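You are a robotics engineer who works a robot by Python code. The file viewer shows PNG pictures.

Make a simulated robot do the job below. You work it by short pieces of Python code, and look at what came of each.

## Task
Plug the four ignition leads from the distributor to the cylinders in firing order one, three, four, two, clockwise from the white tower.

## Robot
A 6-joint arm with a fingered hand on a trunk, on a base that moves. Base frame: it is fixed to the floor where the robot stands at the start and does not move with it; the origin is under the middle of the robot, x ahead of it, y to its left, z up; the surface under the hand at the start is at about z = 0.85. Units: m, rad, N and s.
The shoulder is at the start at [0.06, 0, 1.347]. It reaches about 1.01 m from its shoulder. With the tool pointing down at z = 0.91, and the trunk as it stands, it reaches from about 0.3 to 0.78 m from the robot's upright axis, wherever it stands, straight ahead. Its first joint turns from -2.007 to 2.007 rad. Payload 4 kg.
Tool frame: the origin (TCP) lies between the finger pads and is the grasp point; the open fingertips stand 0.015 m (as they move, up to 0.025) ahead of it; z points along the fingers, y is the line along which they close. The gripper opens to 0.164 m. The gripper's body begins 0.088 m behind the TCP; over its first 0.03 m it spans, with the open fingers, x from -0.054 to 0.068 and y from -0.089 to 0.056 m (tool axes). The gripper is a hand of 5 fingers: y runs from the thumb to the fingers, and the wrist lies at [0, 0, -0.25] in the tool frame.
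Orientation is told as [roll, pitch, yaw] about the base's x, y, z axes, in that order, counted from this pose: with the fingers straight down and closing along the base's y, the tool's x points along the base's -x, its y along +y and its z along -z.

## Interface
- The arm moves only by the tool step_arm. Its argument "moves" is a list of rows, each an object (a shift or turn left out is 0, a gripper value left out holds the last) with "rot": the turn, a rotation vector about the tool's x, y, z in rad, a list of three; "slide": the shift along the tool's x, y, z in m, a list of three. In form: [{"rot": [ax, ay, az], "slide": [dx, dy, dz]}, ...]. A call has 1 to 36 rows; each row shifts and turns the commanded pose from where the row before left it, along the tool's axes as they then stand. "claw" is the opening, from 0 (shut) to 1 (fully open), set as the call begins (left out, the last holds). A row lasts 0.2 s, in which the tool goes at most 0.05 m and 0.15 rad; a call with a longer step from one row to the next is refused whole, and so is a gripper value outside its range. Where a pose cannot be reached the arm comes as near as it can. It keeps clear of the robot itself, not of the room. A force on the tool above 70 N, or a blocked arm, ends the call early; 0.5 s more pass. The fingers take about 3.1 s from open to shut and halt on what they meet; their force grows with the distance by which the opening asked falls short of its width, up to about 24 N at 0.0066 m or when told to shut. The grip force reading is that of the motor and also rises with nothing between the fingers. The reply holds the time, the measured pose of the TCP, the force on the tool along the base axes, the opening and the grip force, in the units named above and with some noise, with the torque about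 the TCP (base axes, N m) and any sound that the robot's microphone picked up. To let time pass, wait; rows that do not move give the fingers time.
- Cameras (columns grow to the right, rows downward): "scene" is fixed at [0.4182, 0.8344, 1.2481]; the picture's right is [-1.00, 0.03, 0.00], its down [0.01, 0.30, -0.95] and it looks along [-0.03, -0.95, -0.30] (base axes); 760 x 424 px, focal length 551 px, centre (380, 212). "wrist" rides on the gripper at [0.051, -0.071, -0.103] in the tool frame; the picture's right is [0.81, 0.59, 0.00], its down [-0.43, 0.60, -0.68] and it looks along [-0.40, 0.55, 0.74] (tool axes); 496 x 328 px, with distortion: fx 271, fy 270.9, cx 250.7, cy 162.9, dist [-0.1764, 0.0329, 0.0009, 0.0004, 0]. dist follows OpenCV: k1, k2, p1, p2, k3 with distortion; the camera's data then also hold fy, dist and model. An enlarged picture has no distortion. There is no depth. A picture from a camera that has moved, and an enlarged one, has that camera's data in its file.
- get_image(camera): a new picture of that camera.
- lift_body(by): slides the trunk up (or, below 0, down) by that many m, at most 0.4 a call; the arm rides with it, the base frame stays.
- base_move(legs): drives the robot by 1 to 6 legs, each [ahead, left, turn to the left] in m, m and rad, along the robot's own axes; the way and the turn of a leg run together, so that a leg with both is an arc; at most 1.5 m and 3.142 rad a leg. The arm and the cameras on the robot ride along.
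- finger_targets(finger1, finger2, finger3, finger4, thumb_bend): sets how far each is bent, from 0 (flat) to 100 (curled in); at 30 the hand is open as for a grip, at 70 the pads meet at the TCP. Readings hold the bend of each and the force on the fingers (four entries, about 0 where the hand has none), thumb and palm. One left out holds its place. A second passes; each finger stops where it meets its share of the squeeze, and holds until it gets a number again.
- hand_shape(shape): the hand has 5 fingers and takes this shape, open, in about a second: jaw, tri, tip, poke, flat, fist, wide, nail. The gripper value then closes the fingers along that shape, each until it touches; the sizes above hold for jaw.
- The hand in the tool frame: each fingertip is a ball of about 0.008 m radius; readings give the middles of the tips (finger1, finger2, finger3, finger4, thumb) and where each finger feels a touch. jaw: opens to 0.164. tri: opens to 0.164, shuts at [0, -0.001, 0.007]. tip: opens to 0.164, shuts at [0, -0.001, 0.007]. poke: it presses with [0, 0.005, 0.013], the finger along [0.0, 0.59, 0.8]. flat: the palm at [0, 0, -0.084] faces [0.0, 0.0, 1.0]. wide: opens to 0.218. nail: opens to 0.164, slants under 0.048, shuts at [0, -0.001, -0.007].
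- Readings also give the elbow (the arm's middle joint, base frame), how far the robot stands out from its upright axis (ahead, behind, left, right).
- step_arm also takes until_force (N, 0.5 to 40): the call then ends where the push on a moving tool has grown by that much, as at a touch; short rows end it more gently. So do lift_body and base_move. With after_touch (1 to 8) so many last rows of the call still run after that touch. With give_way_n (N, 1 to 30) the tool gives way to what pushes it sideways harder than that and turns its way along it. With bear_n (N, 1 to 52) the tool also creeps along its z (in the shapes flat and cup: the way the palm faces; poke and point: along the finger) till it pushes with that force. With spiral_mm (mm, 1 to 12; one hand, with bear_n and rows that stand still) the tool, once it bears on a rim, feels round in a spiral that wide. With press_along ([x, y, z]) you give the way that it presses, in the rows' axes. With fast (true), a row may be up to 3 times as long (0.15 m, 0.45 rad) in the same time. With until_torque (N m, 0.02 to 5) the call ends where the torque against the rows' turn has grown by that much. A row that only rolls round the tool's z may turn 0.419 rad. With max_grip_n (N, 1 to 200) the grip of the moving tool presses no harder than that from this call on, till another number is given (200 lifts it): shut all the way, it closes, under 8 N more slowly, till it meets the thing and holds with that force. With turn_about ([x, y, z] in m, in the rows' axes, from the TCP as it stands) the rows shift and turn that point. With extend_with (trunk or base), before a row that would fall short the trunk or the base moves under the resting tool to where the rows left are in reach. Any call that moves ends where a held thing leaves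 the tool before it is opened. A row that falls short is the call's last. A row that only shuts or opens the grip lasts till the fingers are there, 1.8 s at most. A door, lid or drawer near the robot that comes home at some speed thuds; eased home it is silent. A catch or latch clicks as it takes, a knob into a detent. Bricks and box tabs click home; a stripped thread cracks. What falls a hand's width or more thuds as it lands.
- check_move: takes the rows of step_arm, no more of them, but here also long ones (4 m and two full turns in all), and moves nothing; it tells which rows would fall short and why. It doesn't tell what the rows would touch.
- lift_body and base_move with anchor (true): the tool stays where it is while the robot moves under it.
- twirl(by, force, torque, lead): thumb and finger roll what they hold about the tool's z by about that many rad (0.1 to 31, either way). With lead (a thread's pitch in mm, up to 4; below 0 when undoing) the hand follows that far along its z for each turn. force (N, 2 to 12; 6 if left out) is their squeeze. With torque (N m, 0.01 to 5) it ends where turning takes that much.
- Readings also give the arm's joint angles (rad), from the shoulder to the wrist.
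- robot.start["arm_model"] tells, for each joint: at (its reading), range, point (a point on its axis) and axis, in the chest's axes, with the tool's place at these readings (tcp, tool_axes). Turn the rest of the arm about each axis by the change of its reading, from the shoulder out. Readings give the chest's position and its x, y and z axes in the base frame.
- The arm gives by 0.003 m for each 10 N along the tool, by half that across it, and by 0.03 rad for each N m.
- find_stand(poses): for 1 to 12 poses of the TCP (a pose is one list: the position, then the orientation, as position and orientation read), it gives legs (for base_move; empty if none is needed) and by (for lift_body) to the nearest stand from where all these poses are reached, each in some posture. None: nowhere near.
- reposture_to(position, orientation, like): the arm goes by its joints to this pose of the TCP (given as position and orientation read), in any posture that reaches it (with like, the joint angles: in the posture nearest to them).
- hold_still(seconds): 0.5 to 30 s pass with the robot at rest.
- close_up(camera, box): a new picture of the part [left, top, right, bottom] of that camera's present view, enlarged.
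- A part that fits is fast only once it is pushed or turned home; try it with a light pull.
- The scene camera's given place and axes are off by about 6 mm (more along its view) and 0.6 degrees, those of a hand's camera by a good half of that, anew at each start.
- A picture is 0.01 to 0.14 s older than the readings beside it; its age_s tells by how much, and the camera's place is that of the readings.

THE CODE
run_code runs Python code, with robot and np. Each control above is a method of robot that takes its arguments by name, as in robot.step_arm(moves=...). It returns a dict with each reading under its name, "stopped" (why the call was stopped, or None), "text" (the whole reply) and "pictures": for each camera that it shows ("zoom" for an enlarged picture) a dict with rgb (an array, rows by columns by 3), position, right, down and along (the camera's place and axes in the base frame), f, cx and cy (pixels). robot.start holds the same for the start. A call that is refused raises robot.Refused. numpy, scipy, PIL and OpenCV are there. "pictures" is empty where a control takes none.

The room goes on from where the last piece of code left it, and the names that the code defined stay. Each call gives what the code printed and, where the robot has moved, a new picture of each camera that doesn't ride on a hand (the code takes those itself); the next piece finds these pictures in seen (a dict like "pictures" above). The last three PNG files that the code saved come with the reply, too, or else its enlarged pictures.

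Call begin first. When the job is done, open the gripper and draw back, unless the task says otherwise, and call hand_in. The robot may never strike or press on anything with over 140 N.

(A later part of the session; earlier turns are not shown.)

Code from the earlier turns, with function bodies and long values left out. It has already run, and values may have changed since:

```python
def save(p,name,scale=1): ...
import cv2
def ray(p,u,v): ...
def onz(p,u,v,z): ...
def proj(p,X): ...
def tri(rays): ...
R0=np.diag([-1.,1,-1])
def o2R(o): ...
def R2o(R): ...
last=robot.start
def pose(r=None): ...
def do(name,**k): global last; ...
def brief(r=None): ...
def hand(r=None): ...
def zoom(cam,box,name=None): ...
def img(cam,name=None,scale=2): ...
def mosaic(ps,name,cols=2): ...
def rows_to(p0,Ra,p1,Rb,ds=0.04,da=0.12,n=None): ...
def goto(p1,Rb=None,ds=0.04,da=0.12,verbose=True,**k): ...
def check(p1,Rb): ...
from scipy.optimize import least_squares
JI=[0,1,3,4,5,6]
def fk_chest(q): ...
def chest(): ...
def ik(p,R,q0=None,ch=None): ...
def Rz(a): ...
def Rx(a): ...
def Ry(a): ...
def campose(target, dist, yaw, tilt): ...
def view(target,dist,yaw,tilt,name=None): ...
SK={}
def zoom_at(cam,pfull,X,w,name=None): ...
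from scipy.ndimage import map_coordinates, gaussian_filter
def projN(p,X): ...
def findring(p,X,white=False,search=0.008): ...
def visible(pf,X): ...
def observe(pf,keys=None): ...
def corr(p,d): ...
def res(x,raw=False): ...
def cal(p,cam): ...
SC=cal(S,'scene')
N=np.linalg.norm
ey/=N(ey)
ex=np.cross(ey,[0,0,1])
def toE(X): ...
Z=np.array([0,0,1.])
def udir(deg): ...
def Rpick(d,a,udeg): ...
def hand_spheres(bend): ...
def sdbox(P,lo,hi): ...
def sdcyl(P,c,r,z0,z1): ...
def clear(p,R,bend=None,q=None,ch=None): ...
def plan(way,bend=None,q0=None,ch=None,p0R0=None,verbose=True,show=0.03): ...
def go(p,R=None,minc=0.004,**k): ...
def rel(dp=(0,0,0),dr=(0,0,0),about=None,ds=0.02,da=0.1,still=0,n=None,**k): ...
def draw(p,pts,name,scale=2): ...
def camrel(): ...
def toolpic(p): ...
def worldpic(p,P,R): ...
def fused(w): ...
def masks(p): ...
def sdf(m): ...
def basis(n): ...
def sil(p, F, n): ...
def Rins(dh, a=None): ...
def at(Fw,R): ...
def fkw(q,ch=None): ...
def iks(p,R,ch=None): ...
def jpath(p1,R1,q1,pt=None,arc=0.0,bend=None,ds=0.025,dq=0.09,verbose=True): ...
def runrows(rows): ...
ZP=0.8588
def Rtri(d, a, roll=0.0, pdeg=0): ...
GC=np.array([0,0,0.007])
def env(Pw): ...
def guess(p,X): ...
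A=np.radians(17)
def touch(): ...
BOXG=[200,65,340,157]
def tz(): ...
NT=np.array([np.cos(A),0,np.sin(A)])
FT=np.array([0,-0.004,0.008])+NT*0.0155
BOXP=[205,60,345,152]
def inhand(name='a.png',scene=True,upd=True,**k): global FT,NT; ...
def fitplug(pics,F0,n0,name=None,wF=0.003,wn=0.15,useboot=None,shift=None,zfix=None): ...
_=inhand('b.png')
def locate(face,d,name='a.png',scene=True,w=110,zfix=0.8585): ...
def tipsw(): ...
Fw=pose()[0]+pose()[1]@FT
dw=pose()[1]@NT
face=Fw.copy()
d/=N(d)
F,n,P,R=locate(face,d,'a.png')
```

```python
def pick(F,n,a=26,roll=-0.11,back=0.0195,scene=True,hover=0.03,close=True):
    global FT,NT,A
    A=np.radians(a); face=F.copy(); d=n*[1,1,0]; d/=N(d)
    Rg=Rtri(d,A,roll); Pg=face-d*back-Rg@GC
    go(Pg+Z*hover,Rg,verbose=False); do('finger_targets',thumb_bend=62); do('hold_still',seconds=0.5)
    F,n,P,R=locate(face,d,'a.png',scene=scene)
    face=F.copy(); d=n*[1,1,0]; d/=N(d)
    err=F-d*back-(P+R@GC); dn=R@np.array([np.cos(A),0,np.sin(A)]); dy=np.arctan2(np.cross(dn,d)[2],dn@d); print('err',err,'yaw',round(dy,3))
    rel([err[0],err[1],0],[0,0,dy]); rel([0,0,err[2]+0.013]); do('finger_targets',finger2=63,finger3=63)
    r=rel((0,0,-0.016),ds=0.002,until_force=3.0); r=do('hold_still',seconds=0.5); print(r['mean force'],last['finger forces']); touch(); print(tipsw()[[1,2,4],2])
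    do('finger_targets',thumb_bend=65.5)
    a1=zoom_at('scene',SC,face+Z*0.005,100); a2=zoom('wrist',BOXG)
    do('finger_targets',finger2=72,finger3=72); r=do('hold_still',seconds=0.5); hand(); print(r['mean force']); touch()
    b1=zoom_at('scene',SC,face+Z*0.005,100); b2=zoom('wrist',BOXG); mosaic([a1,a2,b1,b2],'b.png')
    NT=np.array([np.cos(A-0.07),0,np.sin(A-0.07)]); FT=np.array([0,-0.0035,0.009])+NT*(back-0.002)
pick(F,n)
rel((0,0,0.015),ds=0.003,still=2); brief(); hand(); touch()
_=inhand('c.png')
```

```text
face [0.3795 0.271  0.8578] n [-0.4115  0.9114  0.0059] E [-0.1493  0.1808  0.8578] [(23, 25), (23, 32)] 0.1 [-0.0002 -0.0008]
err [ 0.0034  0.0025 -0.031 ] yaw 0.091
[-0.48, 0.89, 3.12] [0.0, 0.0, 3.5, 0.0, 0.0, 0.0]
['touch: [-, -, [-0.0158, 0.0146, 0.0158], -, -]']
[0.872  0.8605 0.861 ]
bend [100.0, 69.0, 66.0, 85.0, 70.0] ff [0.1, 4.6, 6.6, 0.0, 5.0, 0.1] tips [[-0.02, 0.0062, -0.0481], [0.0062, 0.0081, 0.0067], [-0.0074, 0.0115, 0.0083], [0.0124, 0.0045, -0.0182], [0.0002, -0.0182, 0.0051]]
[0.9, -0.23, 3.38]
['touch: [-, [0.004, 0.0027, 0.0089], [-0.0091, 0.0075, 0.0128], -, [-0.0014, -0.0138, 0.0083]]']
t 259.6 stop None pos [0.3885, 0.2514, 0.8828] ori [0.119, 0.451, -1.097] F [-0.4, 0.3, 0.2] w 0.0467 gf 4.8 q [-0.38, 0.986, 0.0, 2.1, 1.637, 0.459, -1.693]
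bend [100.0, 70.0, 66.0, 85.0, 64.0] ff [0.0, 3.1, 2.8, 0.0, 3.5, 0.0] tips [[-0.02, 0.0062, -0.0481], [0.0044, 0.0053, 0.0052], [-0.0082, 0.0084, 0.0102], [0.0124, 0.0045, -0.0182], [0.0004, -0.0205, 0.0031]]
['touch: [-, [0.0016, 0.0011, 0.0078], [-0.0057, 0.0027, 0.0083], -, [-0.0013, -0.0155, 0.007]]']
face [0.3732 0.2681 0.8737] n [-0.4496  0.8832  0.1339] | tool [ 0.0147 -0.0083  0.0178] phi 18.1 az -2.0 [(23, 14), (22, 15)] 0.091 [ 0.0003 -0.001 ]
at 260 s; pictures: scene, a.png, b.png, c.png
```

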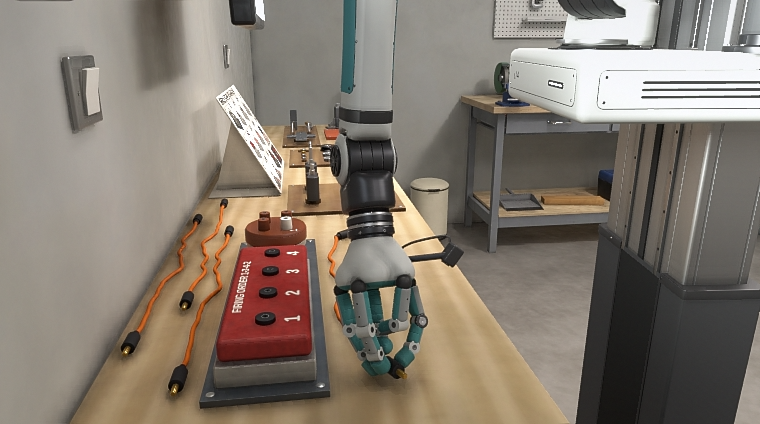

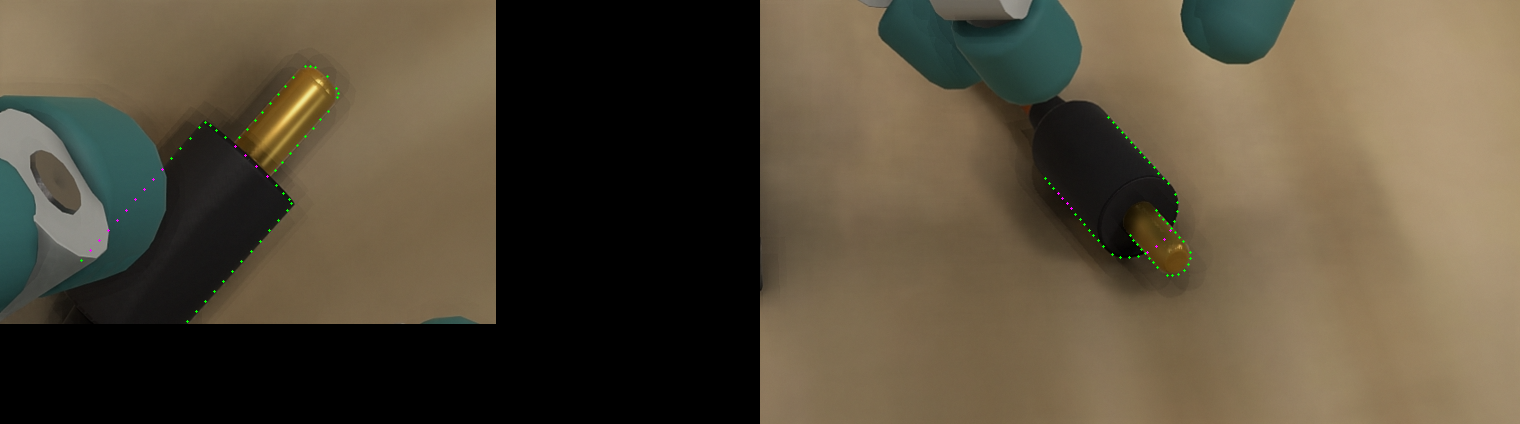

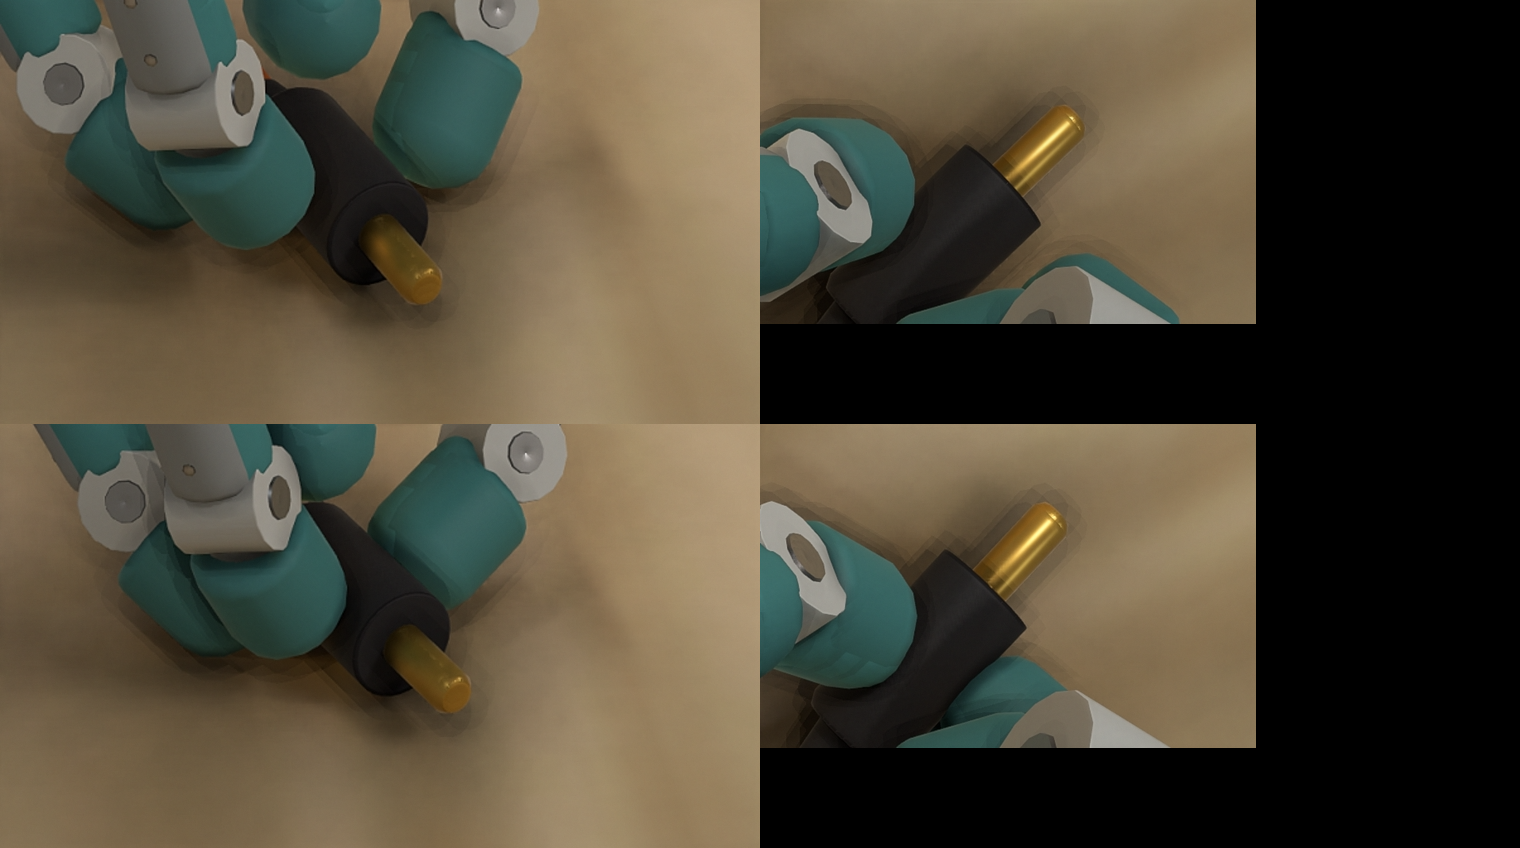

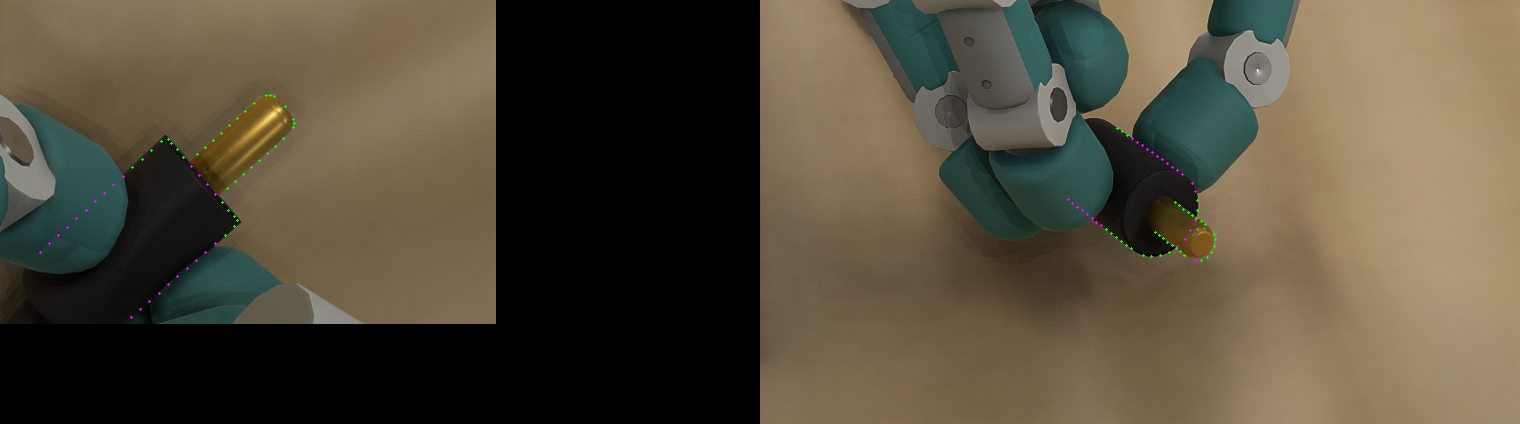

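```python
do('finger_targets',thumb_bend=72); do('hold_still',seconds=1); hand(); touch()
_=inhand('a.png')
do('finger_targets',finger2=75,finger3=75); do('hold_still',seconds=1); hand(); touch()
_=inhand('b.png')
```

```text
bend [100.0, 69.0, 65.0, 85.0, 70.0] ff [0.0, 4.2, 5.2, 0.0, 8.1, 0.1] tips [[-0.02, 0.0062, -0.0481], [0.0057, 0.0075, 0.0066], [-0.0087, 0.0099, 0.0108], [0.0124, 0.0045, -0.0182], [0.0002, -0.0164, 0.0075]]
['touch: [-, [0.0026, 0.0033, 0.0096], [-0.0067, 0.0056, 0.0112], -, [-0.0012, -0.0111, 0.01]]']
face [0.3766 0.271  0.8704] n [-0.3778  0.921   0.0948] | tool [ 0.0142 -0.0043  0.0215] phi 20.8 az 2.7 [(23, 14), (23, 17)] 0.098 [ 0.0001 -0.0004]
bend [100.0, 70.0, 65.0, 85.0, 70.0] ff [0.0, 4.9, 2.4, 0.1, 5.8, 0.0] tips [[-0.02, 0.0062, -0.0481], [0.0048, 0.007, 0.0063], [-0.008, 0.012, 0.0115], [0.0124, 0.0045, -0.0182], [-0.0005, -0.0174, 0.007]]
['touch: [-, [0.0033, 0.004, 0.0111], [-0.0073, 0.0065, 0.0112], -, [-0.0012, -0.0111, 0.0099]]']
face [0.3769 0.2708 0.8698] n [-0.41    0.9102  0.0584] | tool [ 0.0137 -0.0042  0.022 ] phi 22.7 az 0.4 [(23, 16), (23, 19)] 0.093 [ 0.     -0.0002]
at 263 s; pictures: scene, a.png, b.png
```

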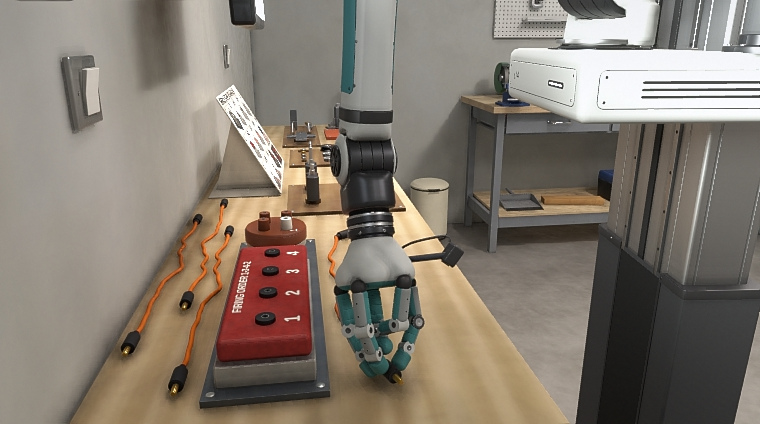

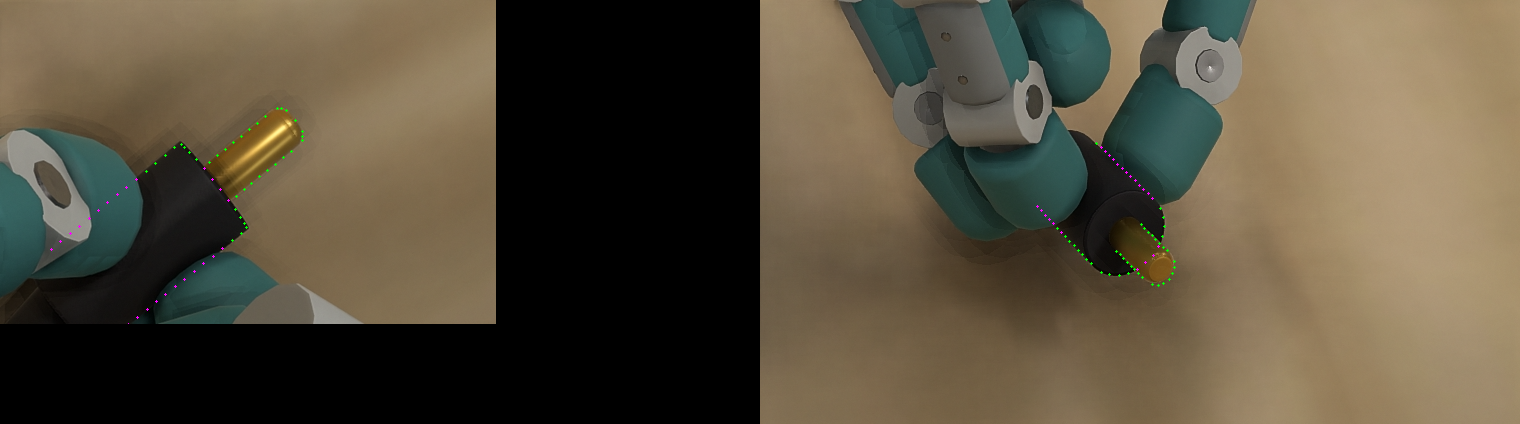

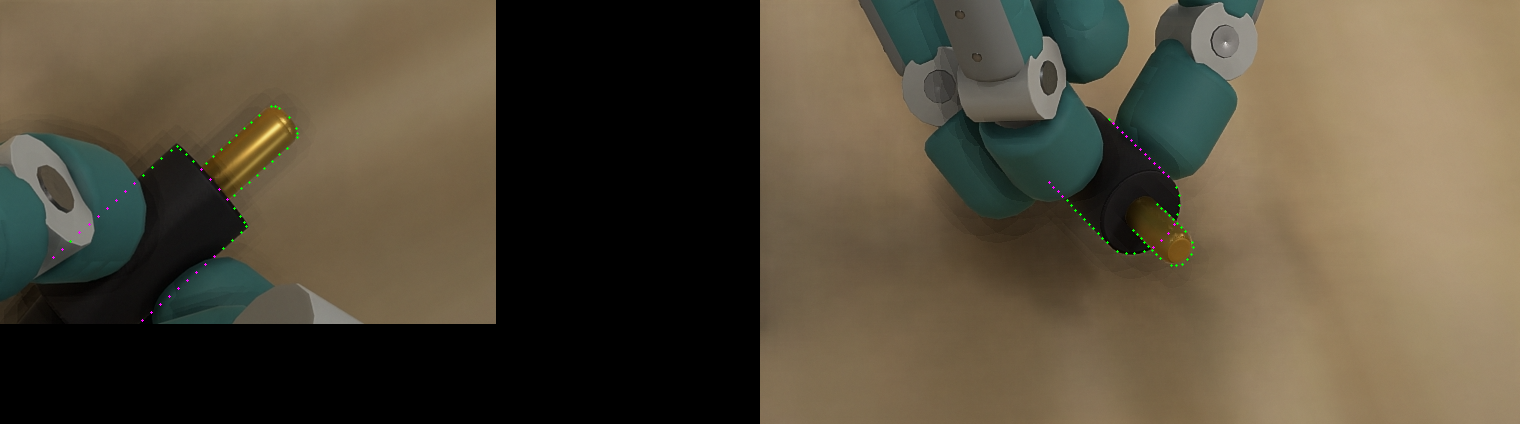

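```python
def putdown():
    r=rel((0,0,-0.03),ds=0.002,until_force=2.5); brief()
    P,R=pose(); Fw=P+R@FT; dw=R@NT
    do('finger_targets',finger2=60,finger3=60,thumb_bend=60); do('hold_still',seconds=0.5)
    rel([0,0,0.035],ds=0.01)
    zs=cal(zoom_at('scene',SC,Fw,126),'scene')
    return guess(zs,Fw+dw*0.008)
def approach(F,n,a=15,roll=-0.07,back=0.021,scene=True,hover=0.03):
    global FT,NT,A
    A=np.radians(a); face=F.copy(); d=n*[1,1,0]; d/=N(d)
    Rg=Rtri(d,A,roll); Pg=face-d*back-Rg@GC
    go(Pg+Z*hover,Rg,verbose=False); do('finger_targets',thumb_bend=62); do('hold_still',seconds=0.5)
    F,n,P,R=locate(face,d,'a.png',scene=scene)
    face=F.copy(); d=n*[1,1,0]; d/=N(d)
    err=F-d*back-(P+R@GC); dn=R@np.array([np.cos(A),0,np.sin(A)]); dy=np.arctan2(np.cross(dn,d)[2],dn@d); print('err',err,'yaw',round(dy,3))
    rel([err[0],err[1],0],[0,0,dy]); rel([0,0,err[2]+0.012]); do('finger_targets',finger2=63,finger3=63)
    r=rel((0,0,-0.016),ds=0.002,until_force=3.0); r=do('hold_still',seconds=0.5); print(r['mean force'],last['finger forces']); touch(); print(tipsw()[[1,2,4],2])
    NT=np.array([np.cos(A-0.04),0,np.sin(A-0.04)]); FT=np.array([0,-0.002,0.009])+NT*(back-0.001)
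    return face
def st(): 
    r=do('hold_still',seconds=0.5); print('F',r['mean force'],'bend',r['bend'],'ff',r['finger forces'],'tips',[r['fingertips'][i] for i in(1,2,4)]); touch()
face,d=putdown()
face=approach(face,d)
ps=[]
do('finger_targets',finger2=66,finger3=66); st(); ps+=[zoom_at('scene',SC,face+Z*0.005,100),zoom('wrist',BOXG)]
do('finger_targets',thumb_bend=74); st(); ps+=[zoom_at('scene',SC,face+Z*0.005,100),zoom('wrist',BOXG)]
mosaic(ps,'b.png')
```

```text
t 265.4 stop stopped in row 8: the force on the tool changed by as much as was asked; the commanded pose now lies on the row's line, as far along as the tool got pos [0.3894, 0.2494, 0.8736] ori [0.121, 0.45, -1.095] F [0.8, 0.0, 0.8] w 0.0474 gf 7.1 q [-0.377, 1.016, 0.0, 2.08, 1.655, 0.461, -1.716]
face [0.3782 0.2699 0.8582] n [-0.4176  0.9086  0.0059] E [-0.1507  0.1799  0.8582] [(23, 29), (23, 28)] 0.094 [ 0.0001 -0.0006]
err [-0.0013  0.0003 -0.0306] yaw -0.019
[0.24, -0.14, 0.28] [0.0, 0.0, 0.0, 0.0, 0.1, 0.1]
[]
[0.8674 0.8616 0.8617]
F [0.12, -0.11, -0.03] bend [100.0, 66.0, 66.0, 85.0, 62.0] ff [0.0, 0.0, 0.1, 0.1, 0.0, 0.0] tips [[0.0089, 0.0132, 0.0072], [-0.0102, 0.0131, 0.0072], [0.0, -0.0222, 0.0058]]
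[]
F [-0.27, -1.31, 3.51] bend [100.0, 66.0, 65.0, 85.0, 70.0] ff [0.0, 5.3, 5.8, 0.0, 12.4, 0.0] tips [[0.0108, 0.0128, 0.0081], [-0.0096, 0.0143, 0.0079], [-0.0001, -0.0131, 0.0087]]
['touch: [-, [0.01, 0.0078, 0.0102], [-0.0074, 0.0086, 0.0086], -, [-0.0004, -0.0081, 0.0097]]']
at 278 s; pictures: scene, a.png, b.png
```

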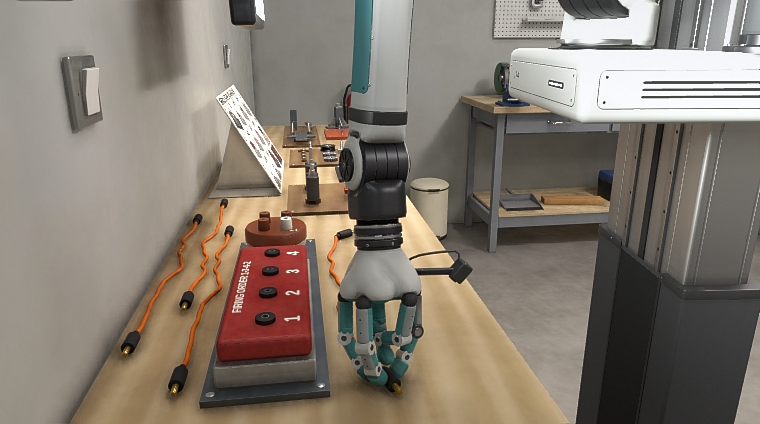

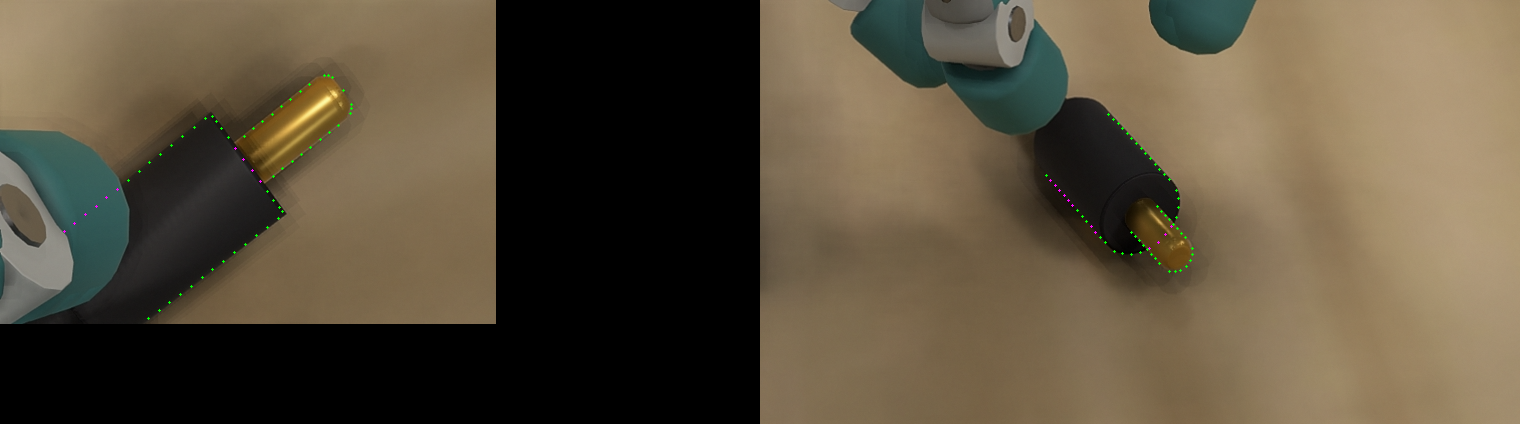

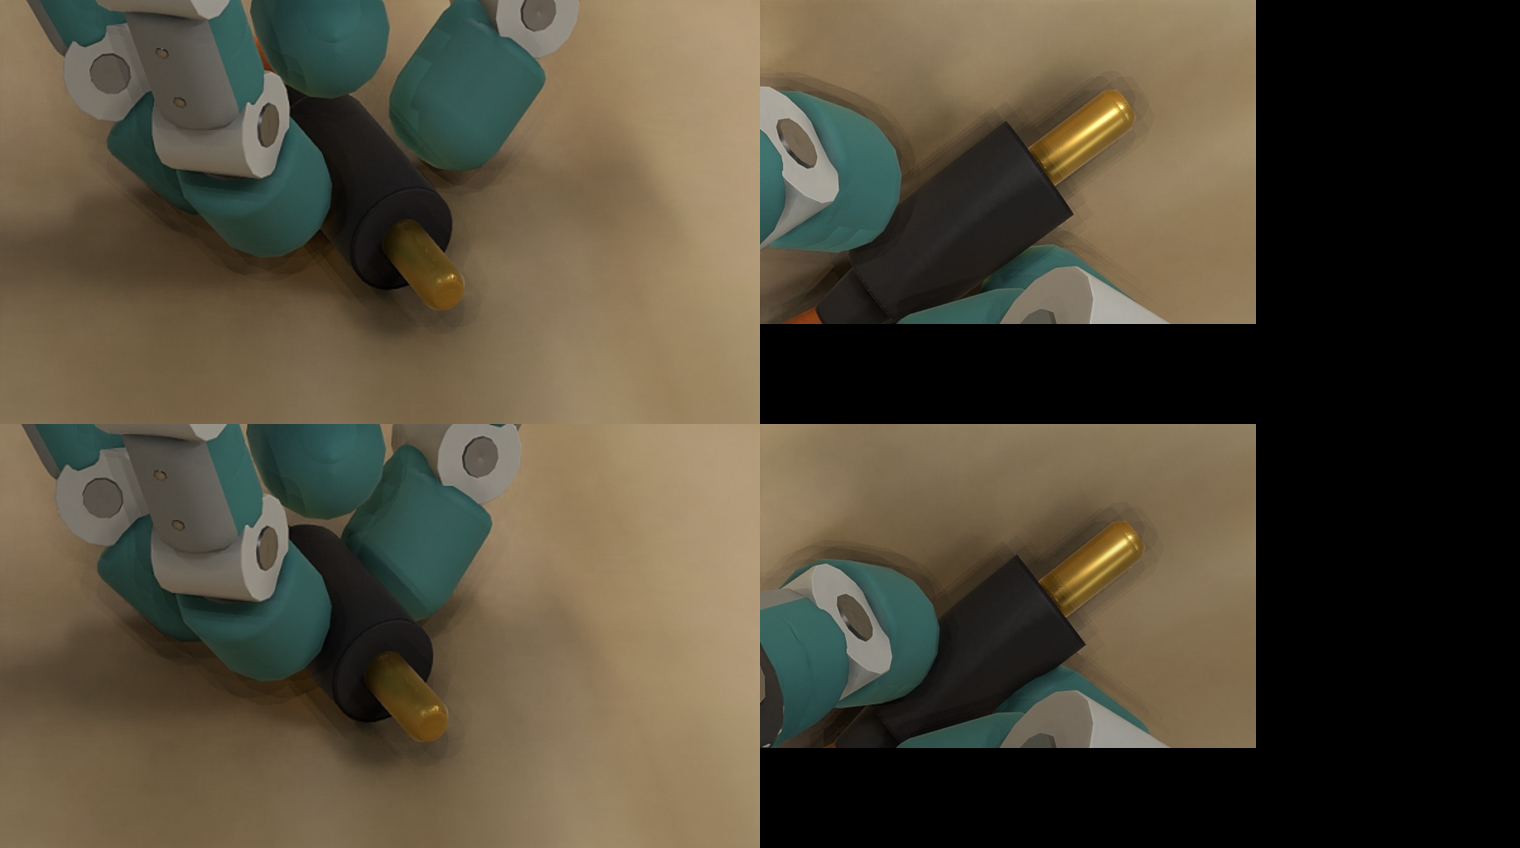

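```python
rel((0,0,-0.0012),still=1); st()
rel((0,0,0.017),ds=0.003,still=2); st()
_=inhand('a.png')
rel((0.01,-0.04,0.05),ds=0.006,still=2); st()
_=inhand('b.png')
```

```text
F [-0.44, -2.02, 3.2] bend [100.0, 66.0, 65.0, 85.0, 70.0] ff [0.0, 5.3, 5.9, 0.0, 12.3, 0.0] tips [[0.0108, 0.0128, 0.0081], [-0.0096, 0.0143, 0.0079], [-0.0001, -0.0131, 0.0087]]
['touch: [-, [0.0097, 0.0085, 0.0098], [-0.0073, 0.0082, 0.0083], -, [0.0004, -0.0074, 0.009]]']
F [0.17, -0.25, -0.18] bend [100.0, 66.0, 65.0, 85.0, 70.0] ff [0.0, 4.6, 5.1, 0.0, 10.6, 0.1] tips [[0.0108, 0.0128, 0.0081], [-0.0096, 0.0143, 0.0079], [-0.0001, -0.0131, 0.0087]]
['touch: [-, [0.0096, 0.009, 0.0105], [-0.0073, 0.0092, 0.0091], -, [-0.0001, -0.0081, 0.0102]]']
face [0.3759 0.2722 0.8721] n [-0.4342  0.9008  0.0106] | tool [0.0221 0.0005 0.0188] phi 14.4 az -0.8 [(23, 18), (23, 15)] 0.094 [-0.0002 -0.0012]
F [-0.01, 0.0, -0.29] bend [100.0, 66.0, 65.0, 85.0, 70.0] ff [0.1, 4.7, 4.9, 0.0, 10.4, 0.0] tips [[0.0108, 0.0128, 0.0081], [-0.0096, 0.0143, 0.0079], [-0.0001, -0.0131, 0.0087]]
['touch: [-, [0.0105, 0.0073, 0.01], [-0.0067, 0.0093, 0.0093], -, [0.0001, -0.0079, 0.0104]]']
face [0.3866 0.231  0.9218] n [-0.4431  0.8962  0.0223] | tool [0.0222 0.0005 0.019 ] phi 13.8 az -1.4 [(23, 18), (23, 16)] 0.071 [ 0.0001 -0.0007]
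at 285 s; pictures: scene, a.png, b.png
```

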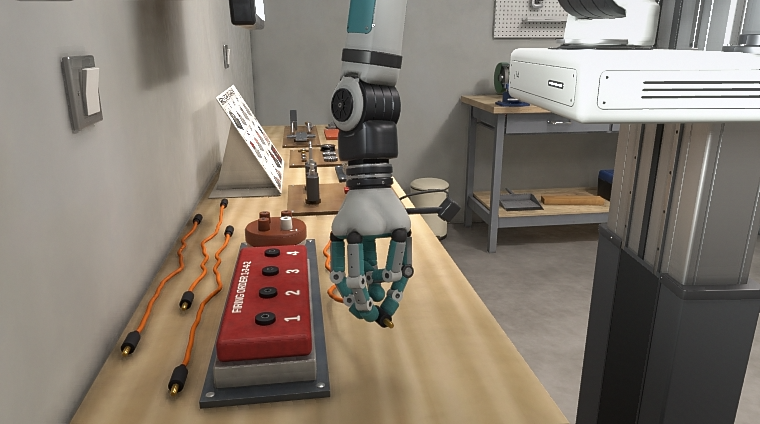

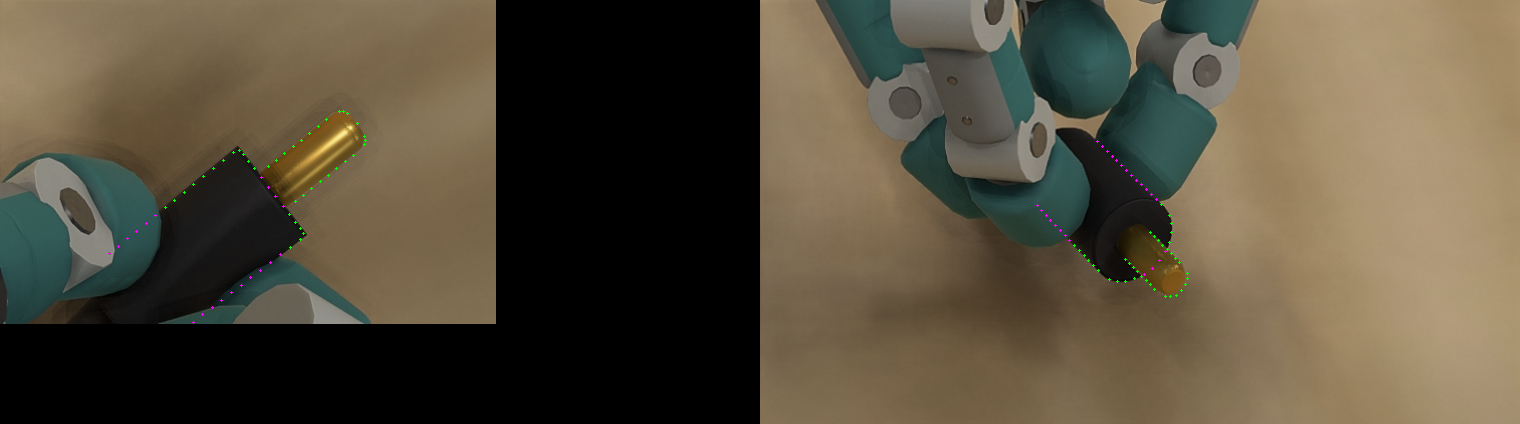

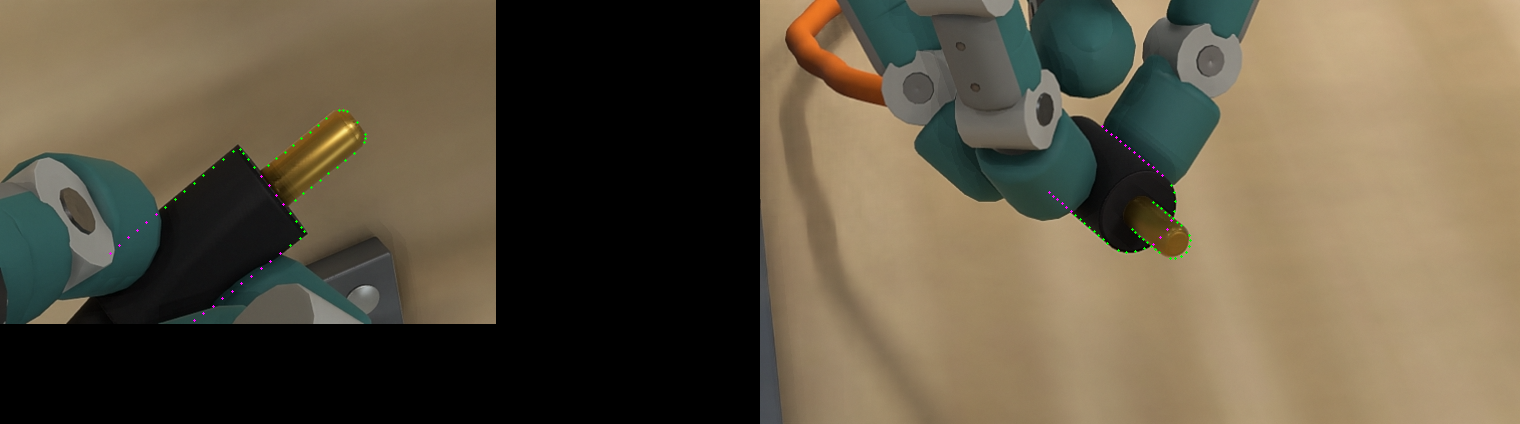

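```python
def Rins(dh):
    # hand body towards dh, plug axis NT straight down
    dh=np.array(dh,float);dh/=N(dh)
    zt=Z-NT*(Z@NT);zt/=N(zt)
    return np.array([-Z,-dh,np.cross(-Z,-dh)]).T@np.array([NT,zt,np.cross(NT,zt)])
def chest_at(x,y,h=0,dz=0): return np.array([x,y,last['chest position'][2]+dz]),Rz(h)
R3=Rins(-ex); print(R2o(R3))
for bx in(0,-0.1,-0.15,-0.2):
  for k in('c1','c4','t4'):
    ch=chest_at(bx,0)
    for h in (0.08,0.0):
        P,R=at(SK[k]+Z*h,R3); s=iks(P,R,ch); print(bx,k,h,[np.round(q[JI],2) for q in s])
for k in('c1','c2','t4','t1'):
    P,R=at(SK[k],R3); print(k,{a:b for a,b in clear(P,R).items() if b[0]<0.02})
```

```text
[ 0.1027 -1.329   0.005 ]
0 c1 0.08 []
0 c1 0.0 []
0 c4 0.08 []
0 c4 0.0 []
0 t4 0.08 [array([ 0.62,  0.99,  2.16, -0.73, -1.33, -1.55]), array([0.62, 0.99, 2.16, 2.41, 1.33, 1.59])]
0 t4 0.0 [array([ 0.62,  1.23,  1.99, -0.72, -1.39, -1.6 ]), array([0.62, 1.23, 1.99, 2.42, 1.39, 1.54])]
-0.1 c1 0.08 [array([-0.53,  1.03,  2.08,  0.43, -1.3 , -1.56]), array([-0.53,  1.03,  2.08, -2.72,  1.3 ,  1.58])]
-0.1 c1 0.0 [array([-0.53,  1.26,  1.91,  0.42, -1.36, -1.53]), array([-0.53,  1.26,  1.91, -2.72,  1.36,  1.61])]
-0.1 c4 0.08 [array([ 0.1 ,  1.03,  2.15, -0.21, -1.36, -1.55])]
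-0.1 c4 0.0 []
-0.1 t4 0.08 [array([ 0.49,  1.04,  1.91, -0.64, -1.17, -1.43]), array([0.49, 1.04, 1.91, 2.51, 1.17, 1.71])]
-0.1 t4 0.0 [array([ 0.49,  1.26,  1.76, -0.62, -1.22, -1.47]), array([0.49, 1.26, 1.76, 2.52, 1.22, 1.67])]
-0.15 c1 0.08 [array([-0.47,  1.06,  1.95,  0.38, -1.21, -1.59]), array([-0.47,  1.06,  1.95, -2.77,  1.21,  1.55])]
-0.15 c1 0.0 [array([-0.47,  1.28,  1.79,  0.37, -1.26, -1.57]), array([-0.47,  1.28,  1.79, -2.77,  1.26,  1.57])]
-0.15 c4 0.08 [array([ 0.08,  1.04,  2.01, -0.2 , -1.25, -1.53])]
-0.15 c4 0.0 [array([ 0.08,  1.27,  1.84, -0.2 , -1.3 , -1.54])]
-0.15 t4 0.08 [array([ 0.44,  1.08,  1.77, -0.61, -1.09, -1.37]), array([0.44, 1.08, 1.77, 2.53, 1.08, 1.77])]
-0.15 t4 0.0 [array([ 0.44,  1.29,  1.61, -0.6 , -1.13, -1.41]), array([0.44, 1.29, 1.61, 2.54, 1.13, 1.73])]
-0.2 c1 0.08 [array([-0.42,  1.09,  1.82,  0.34, -1.11, -1.63]), array([-0.42,  1.09,  1.82, -2.8 ,  1.11,  1.52])]
-0.2 c1 0.0 [array([-0.42,  1.31,  1.65,  0.33, -1.16, -1.61]), array([-0.42,  1.31,  1.65, -2.81,  1.16,  1.53])]
-0.2 c4 0.08 [array([ 0.08,  1.08,  1.86, -0.2 , -1.13, -1.5 ])]
-0.2 c4 0.0 [array([ 0.08,  1.3 ,  1.7 , -0.2 , -1.18, -1.52])]
-0.2 t4 0.08 [array([ 0.4 ,  1.13,  1.61, -0.6 , -0.99, -1.32]), array([0.4 , 1.13, 1.61, 2.54, 0.99, 1.82])]
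-0.2 t4 0.0 [array([ 0.4 ,  1.34,  1.45, -0.59, -1.03, -1.35]), array([0.4 , 1.34, 1.45, 2.55, 1.03, 1.8 ])]
c1 {'cover': (0.004, 'f2.1'), 'c1': (0.0067, 'f2.2')}
c2 {'cover': (0.004, 'f2.1'), 'c2': (0.0067, 'f2.2')}
t4 {'dist': (0.0173, 'f2.1'), 't1': (-0.0017, 'f2.1'), 't3': (0.0093, 'f2.2'), 't4': (0.0067, 'f2.2'), 't2': (0.003, 'f1.1')}
t1 {'t1': (0.0067, 'f2.2'), 't2': (0.0195, 'f5.2')}
at 285 s; pictures: none, as the robot has not moved
```

```python
r=do('base_move',legs=[[-0.2,0,0]],anchor=True); brief(); print(last['robot x, y, heading']); st()
Pt,Rt=at(SK['c1']+Z*0.06-ex*0.09,R3)
qf=[q for q in iks(Pt,Rt) if q[5]<0][0]
rows,mm,cl=jpath(Pt,Rt,qf,FT,arc=0.0,dq=0.05)
print(len(rows)); print(robot.check_move(moves=rows[:36])['text'])
```

```text
t 289.1 stop None pos [0.3964, 0.2043, 0.9334] ori [0.077, 0.263, -1.123] F [-1.2, 0.1, -0.3] w 0.0465 gf 8.7 q [-0.25, 1.012, 0.0, 1.583, 0.511, 0.583, -0.628]
[-0.2024, -0.0006, 0.001]
F [-0.02, 0.09, -0.35] bend [100.0, 66.0, 66.0, 85.0, 70.0] ff [0.0, 4.5, 4.3, 0.0, 8.7, 0.0] tips [[0.0121, 0.0116, 0.0075], [-0.0103, 0.0122, 0.0075], [0.0, -0.0122, 0.0075]]
['touch: [-, [0.0115, 0.0076, 0.0091], [-0.0071, 0.0076, 0.0086], -, [0.0, -0.0069, 0.0101]]']
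rows 43 margin 0.1 {}
43
every row is in reach
fingertips at the last pose, as now bent (base frame): [[0.398, 0.206, 1.043], [0.431, 0.222, 0.992], [0.441, 0.218, 1.011], [0.408, 0.212, 1.001], [0.437, 0.196, 0.998]]
at 290 s; pictures: scene
```

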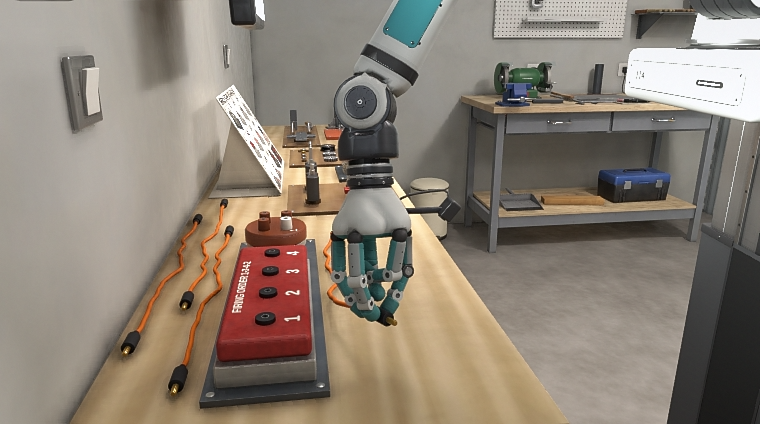

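```python
_=inhand('a.png')
do('hold_still',seconds=3); st()
_=inhand('b.png')
```

```text
face [0.3841 0.2299 0.9219] n [-0.5294  0.8432  0.0933] | tool [ 0.0234 -0.0017  0.0184] phi 9.2 az -7.1 [(23, 19), (23, 18)] 0.09 [ 0.0007 -0.0016]
F [0.14, 0.26, -0.56] bend [100.0, 66.0, 66.0, 85.0, 70.0] ff [0.0, 4.4, 4.4, 0.1, 8.7, 0.0] tips [[0.0121, 0.0116, 0.0075], [-0.0103, 0.0122, 0.0075], [0.0, -0.0122, 0.0075]]
['touch: [-, [0.0111, 0.0071, 0.0089], [-0.0062, 0.0079, 0.0095], -, [-0.0002, -0.0065, 0.0095]]']
face [0.3841 0.2297 0.9222] n [-0.5298  0.8429  0.0938] | tool [ 0.0235 -0.0019  0.0181] phi 9.1 az -7.2 [(23, 19), (22, 18)] 0.082 [ 0.0005 -0.0013]
at 293 s; pictures: scene, a.png, b.png
```

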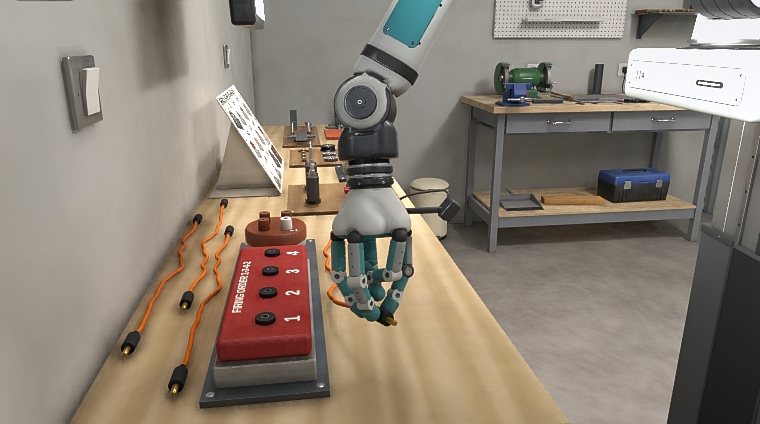

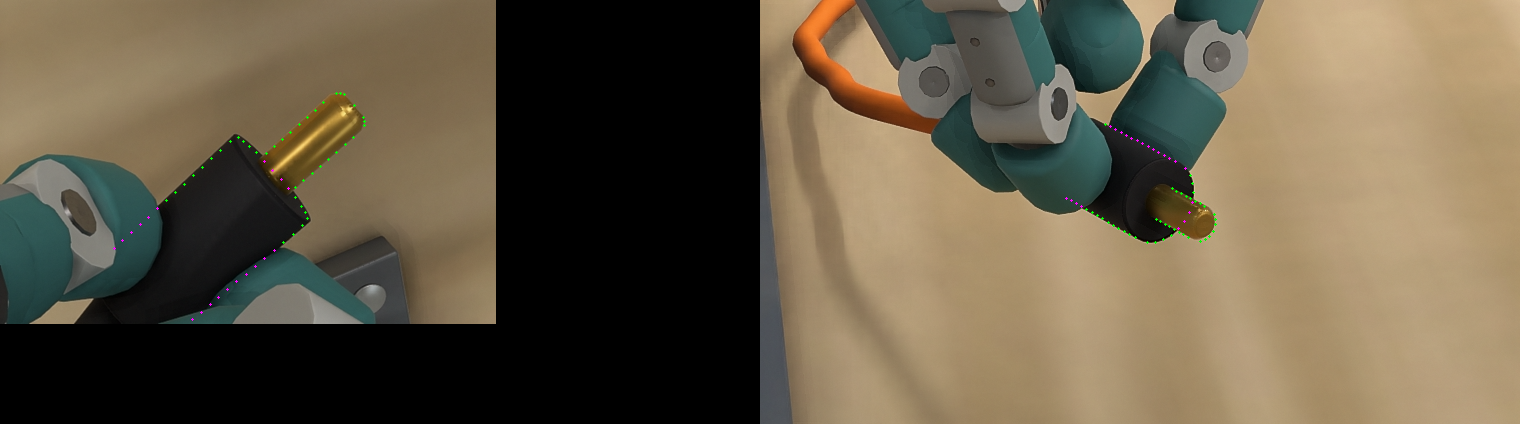

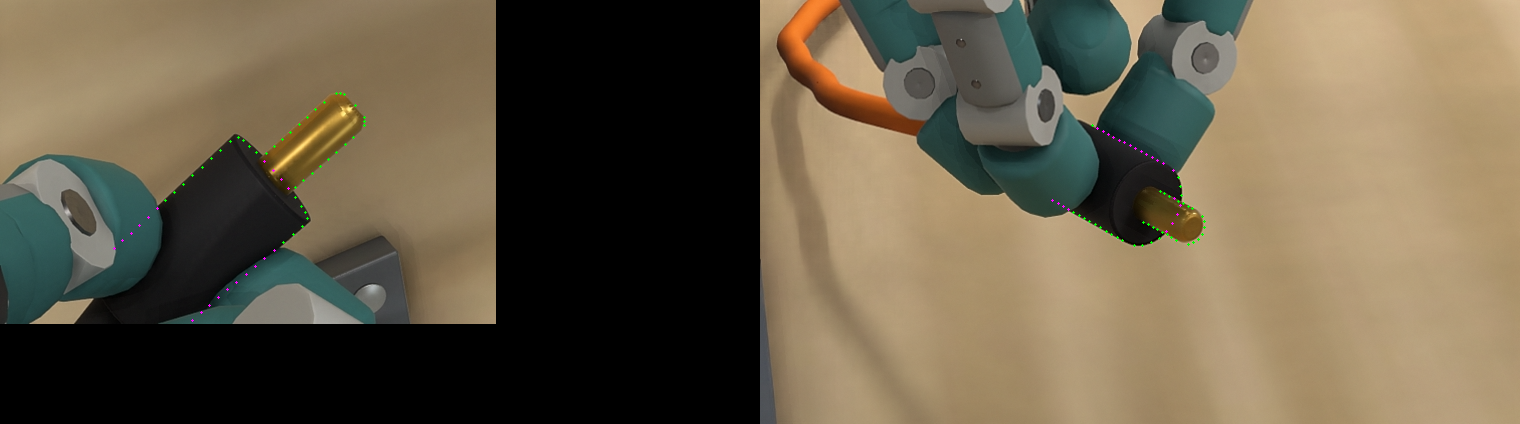

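```python
R3=Rins(-ex)
Pt,Rt=at(SK['c1']+Z*0.0-ex*0.13,R3)
qf=[q for q in iks(Pt,Rt) if q[5]<0][0]
rows,mm,cl=jpath(Pt,Rt,qf,FT,arc=0.0,dq=0.05)
assert cl>0.005
k=len(rows)//3+1
for i in range(0,len(rows),k):
    r=do('step_arm',moves=rows[i:i+k]); st()
    if r['stopped']: print(r['stopped']); break
    _=inhand('a.png')
zoom_at('scene',SC,_[0]+Z*0.03,330,'b.png'); None
```

```text
Traceback (most recent call last):
  File "code47", line 4, in <module>
    qf=[q for q in iks(Pt,Rt) if q[5]<0][0]
       ~~~~~~~~~~~~~~~~~~~~~~~~~~~~~~~~~^^^
IndexError: list index out of range
at 293 s; pictures: none, as the robot has not moved
```

```python
for off,h in[(0.1,0.02),(0.09,0.04),(0.06,0.05),(0,0.03),(0,0)]:
    Pt,Rt=at(SK['c1']+Z*h-ex*off,R3); print(off,h,[np.round(q[JI],2) for q in iks(Pt,Rt)])
R3b=Rins(-ex+0.45*ey)
Pt,Rt=at(SK['c1']+Z*0.03-ex*0.1,R3b)
qf=[q for q in iks(Pt,Rt) if q[5]<0][0]; print(qf)
rows,mm,cl=jpath(Pt,Rt,qf,FT,arc=0.0,dq=0.05)
assert cl>0.005 and mm>0.03
k=len(rows)//3+1
for i in range(0,len(rows),k):
    r=do('step_arm',moves=rows[i:i+k]); st()
    if r['stopped']: print(r['stopped']); break
    _=inhand('a.png')
zoom_at('scene',SC,_[0]+Z*0.03,330,'b.png'); None
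```

```text
0.1 0.02 []
0.09 0.04 []
0.06 0.05 [array([-0.48,  1.18,  1.91,  0.36, -1.37, -1.46]), array([-0.47,  1.18,  1.91, -2.78,  1.37,  1.68])]
0 0.03 [array([-0.43,  1.27,  1.7 ,  0.33, -1.25, -1.5 ]), array([-0.43,  1.27,  1.7 , -2.81,  1.25,  1.64])]
0 0 [array([-0.43,  1.35,  1.63,  0.33, -1.26, -1.5 ]), array([-0.43,  1.35,  1.63, -2.82,  1.26,  1.65])]
[-0.7227  1.2559  0.      1.7658  1.0511 -1.3516 -1.549 ]
rows 45 margin 0.06 {}
F [-0.01, -0.46, -0.58] bend [100.0, 66.0, 65.0, 85.0, 73.0] ff [0.0, 0.0, 0.1, 0.0, 0.0, 0.0] tips [[0.0069, 0.0153, 0.0072], [-0.009, 0.0145, 0.0072], [-0.0001, -0.0027, 0.0025]]
[]
face [0.4027 0.2183 0.9362] n [-0.6427  0.6666 -0.3775] | tool [ 0.0199 -0.0042  0.0157] phi 7.5 az -14.1 [(0, 8), (0, 2)] 0.122 [-0.0002 -0.0002]
F [0.23, -0.22, 0.06] bend [100.0, 66.0, 66.0, 85.0, 75.0] ff [0.1, 0.1, 0.0, 0.0, 0.0, 0.1] tips [[0.0093, 0.013, 0.0065], [-0.0096, 0.0138, 0.0064], [0.0006, 0.0006, 0.0012]]
[]
face [0.4209 0.2151 0.9467] n [-0.4095  0.4473 -0.7951] | tool [ 0.0226 -0.0022  0.018 ] phi 5.2 az -5.8 [(0, 13), (0, 9)] 0.192 [-0.0002 -0.0025]
F [-0.26, -0.16, -0.48] bend [100.0, 66.0, 66.0, 85.0, 75.0] ff [0.1, 0.0, 0.0, 0.0, 0.0, 0.0] tips [[0.0093, 0.013, 0.0065], [-0.0096, 0.0138, 0.0064], [0.0006, 0.0006, 0.0012]]
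[]
face [0.4339 0.2082 0.958 ] n [-0.2087  0.0314 -0.9775] | tool [ 0.0218 -0.0027  0.016 ] phi -2.6 az -8.8 [(0, 4), (0, 5)] 0.115 [0.     0.0011]
at 306 s; pictures: scene, a.png, b.png
```

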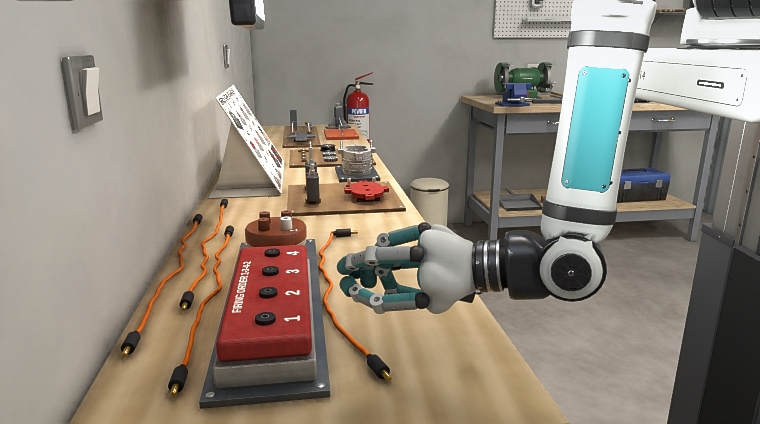

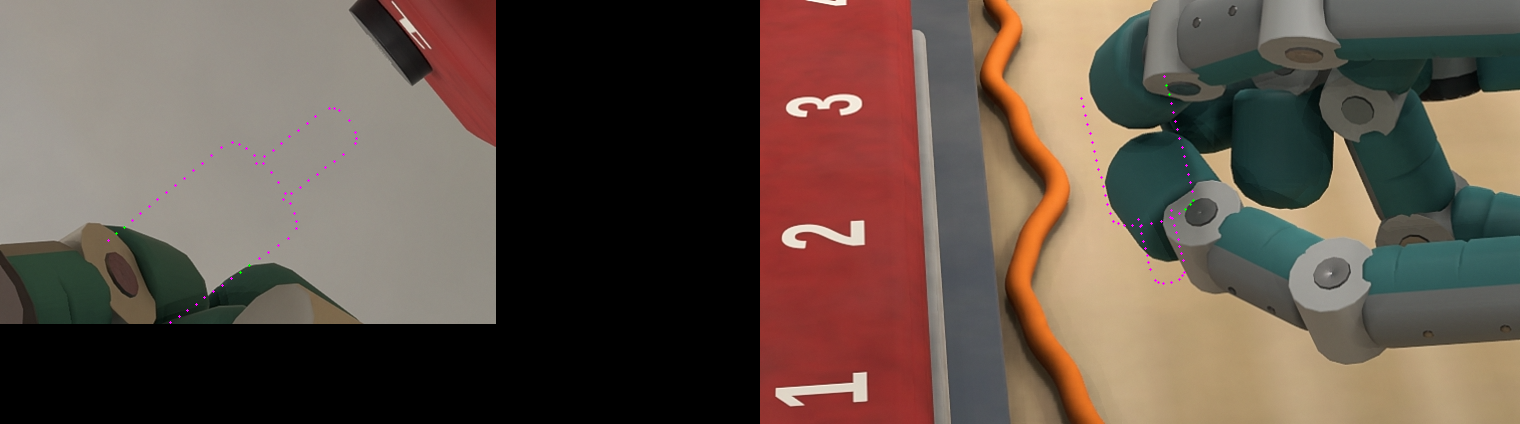

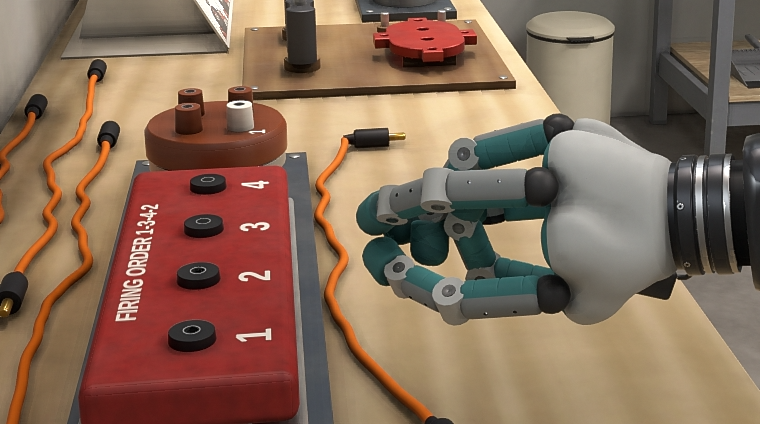

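```python
Pv=np.array([0.36,0.15,1.06]); Rv=Rz(-np.pi/2)@R0
qv=[q for q in iks(Pv,Rv) if q[5]>0][0]; print(qv)
rows,mm,cl=jpath(Pv,Rv,qv,arc=0.03); assert cl>0.005; runrows(rows)
do('hand_shape',shape='nail')
zoom('scene',[305,205,385,255],'a.png'); zoom('scene',[300,310,426,390],'b.png'); None
```

```text
[-0.289   0.6392  0.      1.8433  0.0034  0.6577  0.2832]
rows 33 margin 0.13 {}
t 313.4 stop None pos [0.3604, 0.1513, 1.0605] ori [0.004, 0.0, -1.563] F [0.0, 0.5, 0.7] w 0.0378 gf 0.0 q [-0.293, 0.637, 0.0, 1.845, 0.0, 0.653, 0.284]
at 314 s; pictures: scene, a.png, b.png
```

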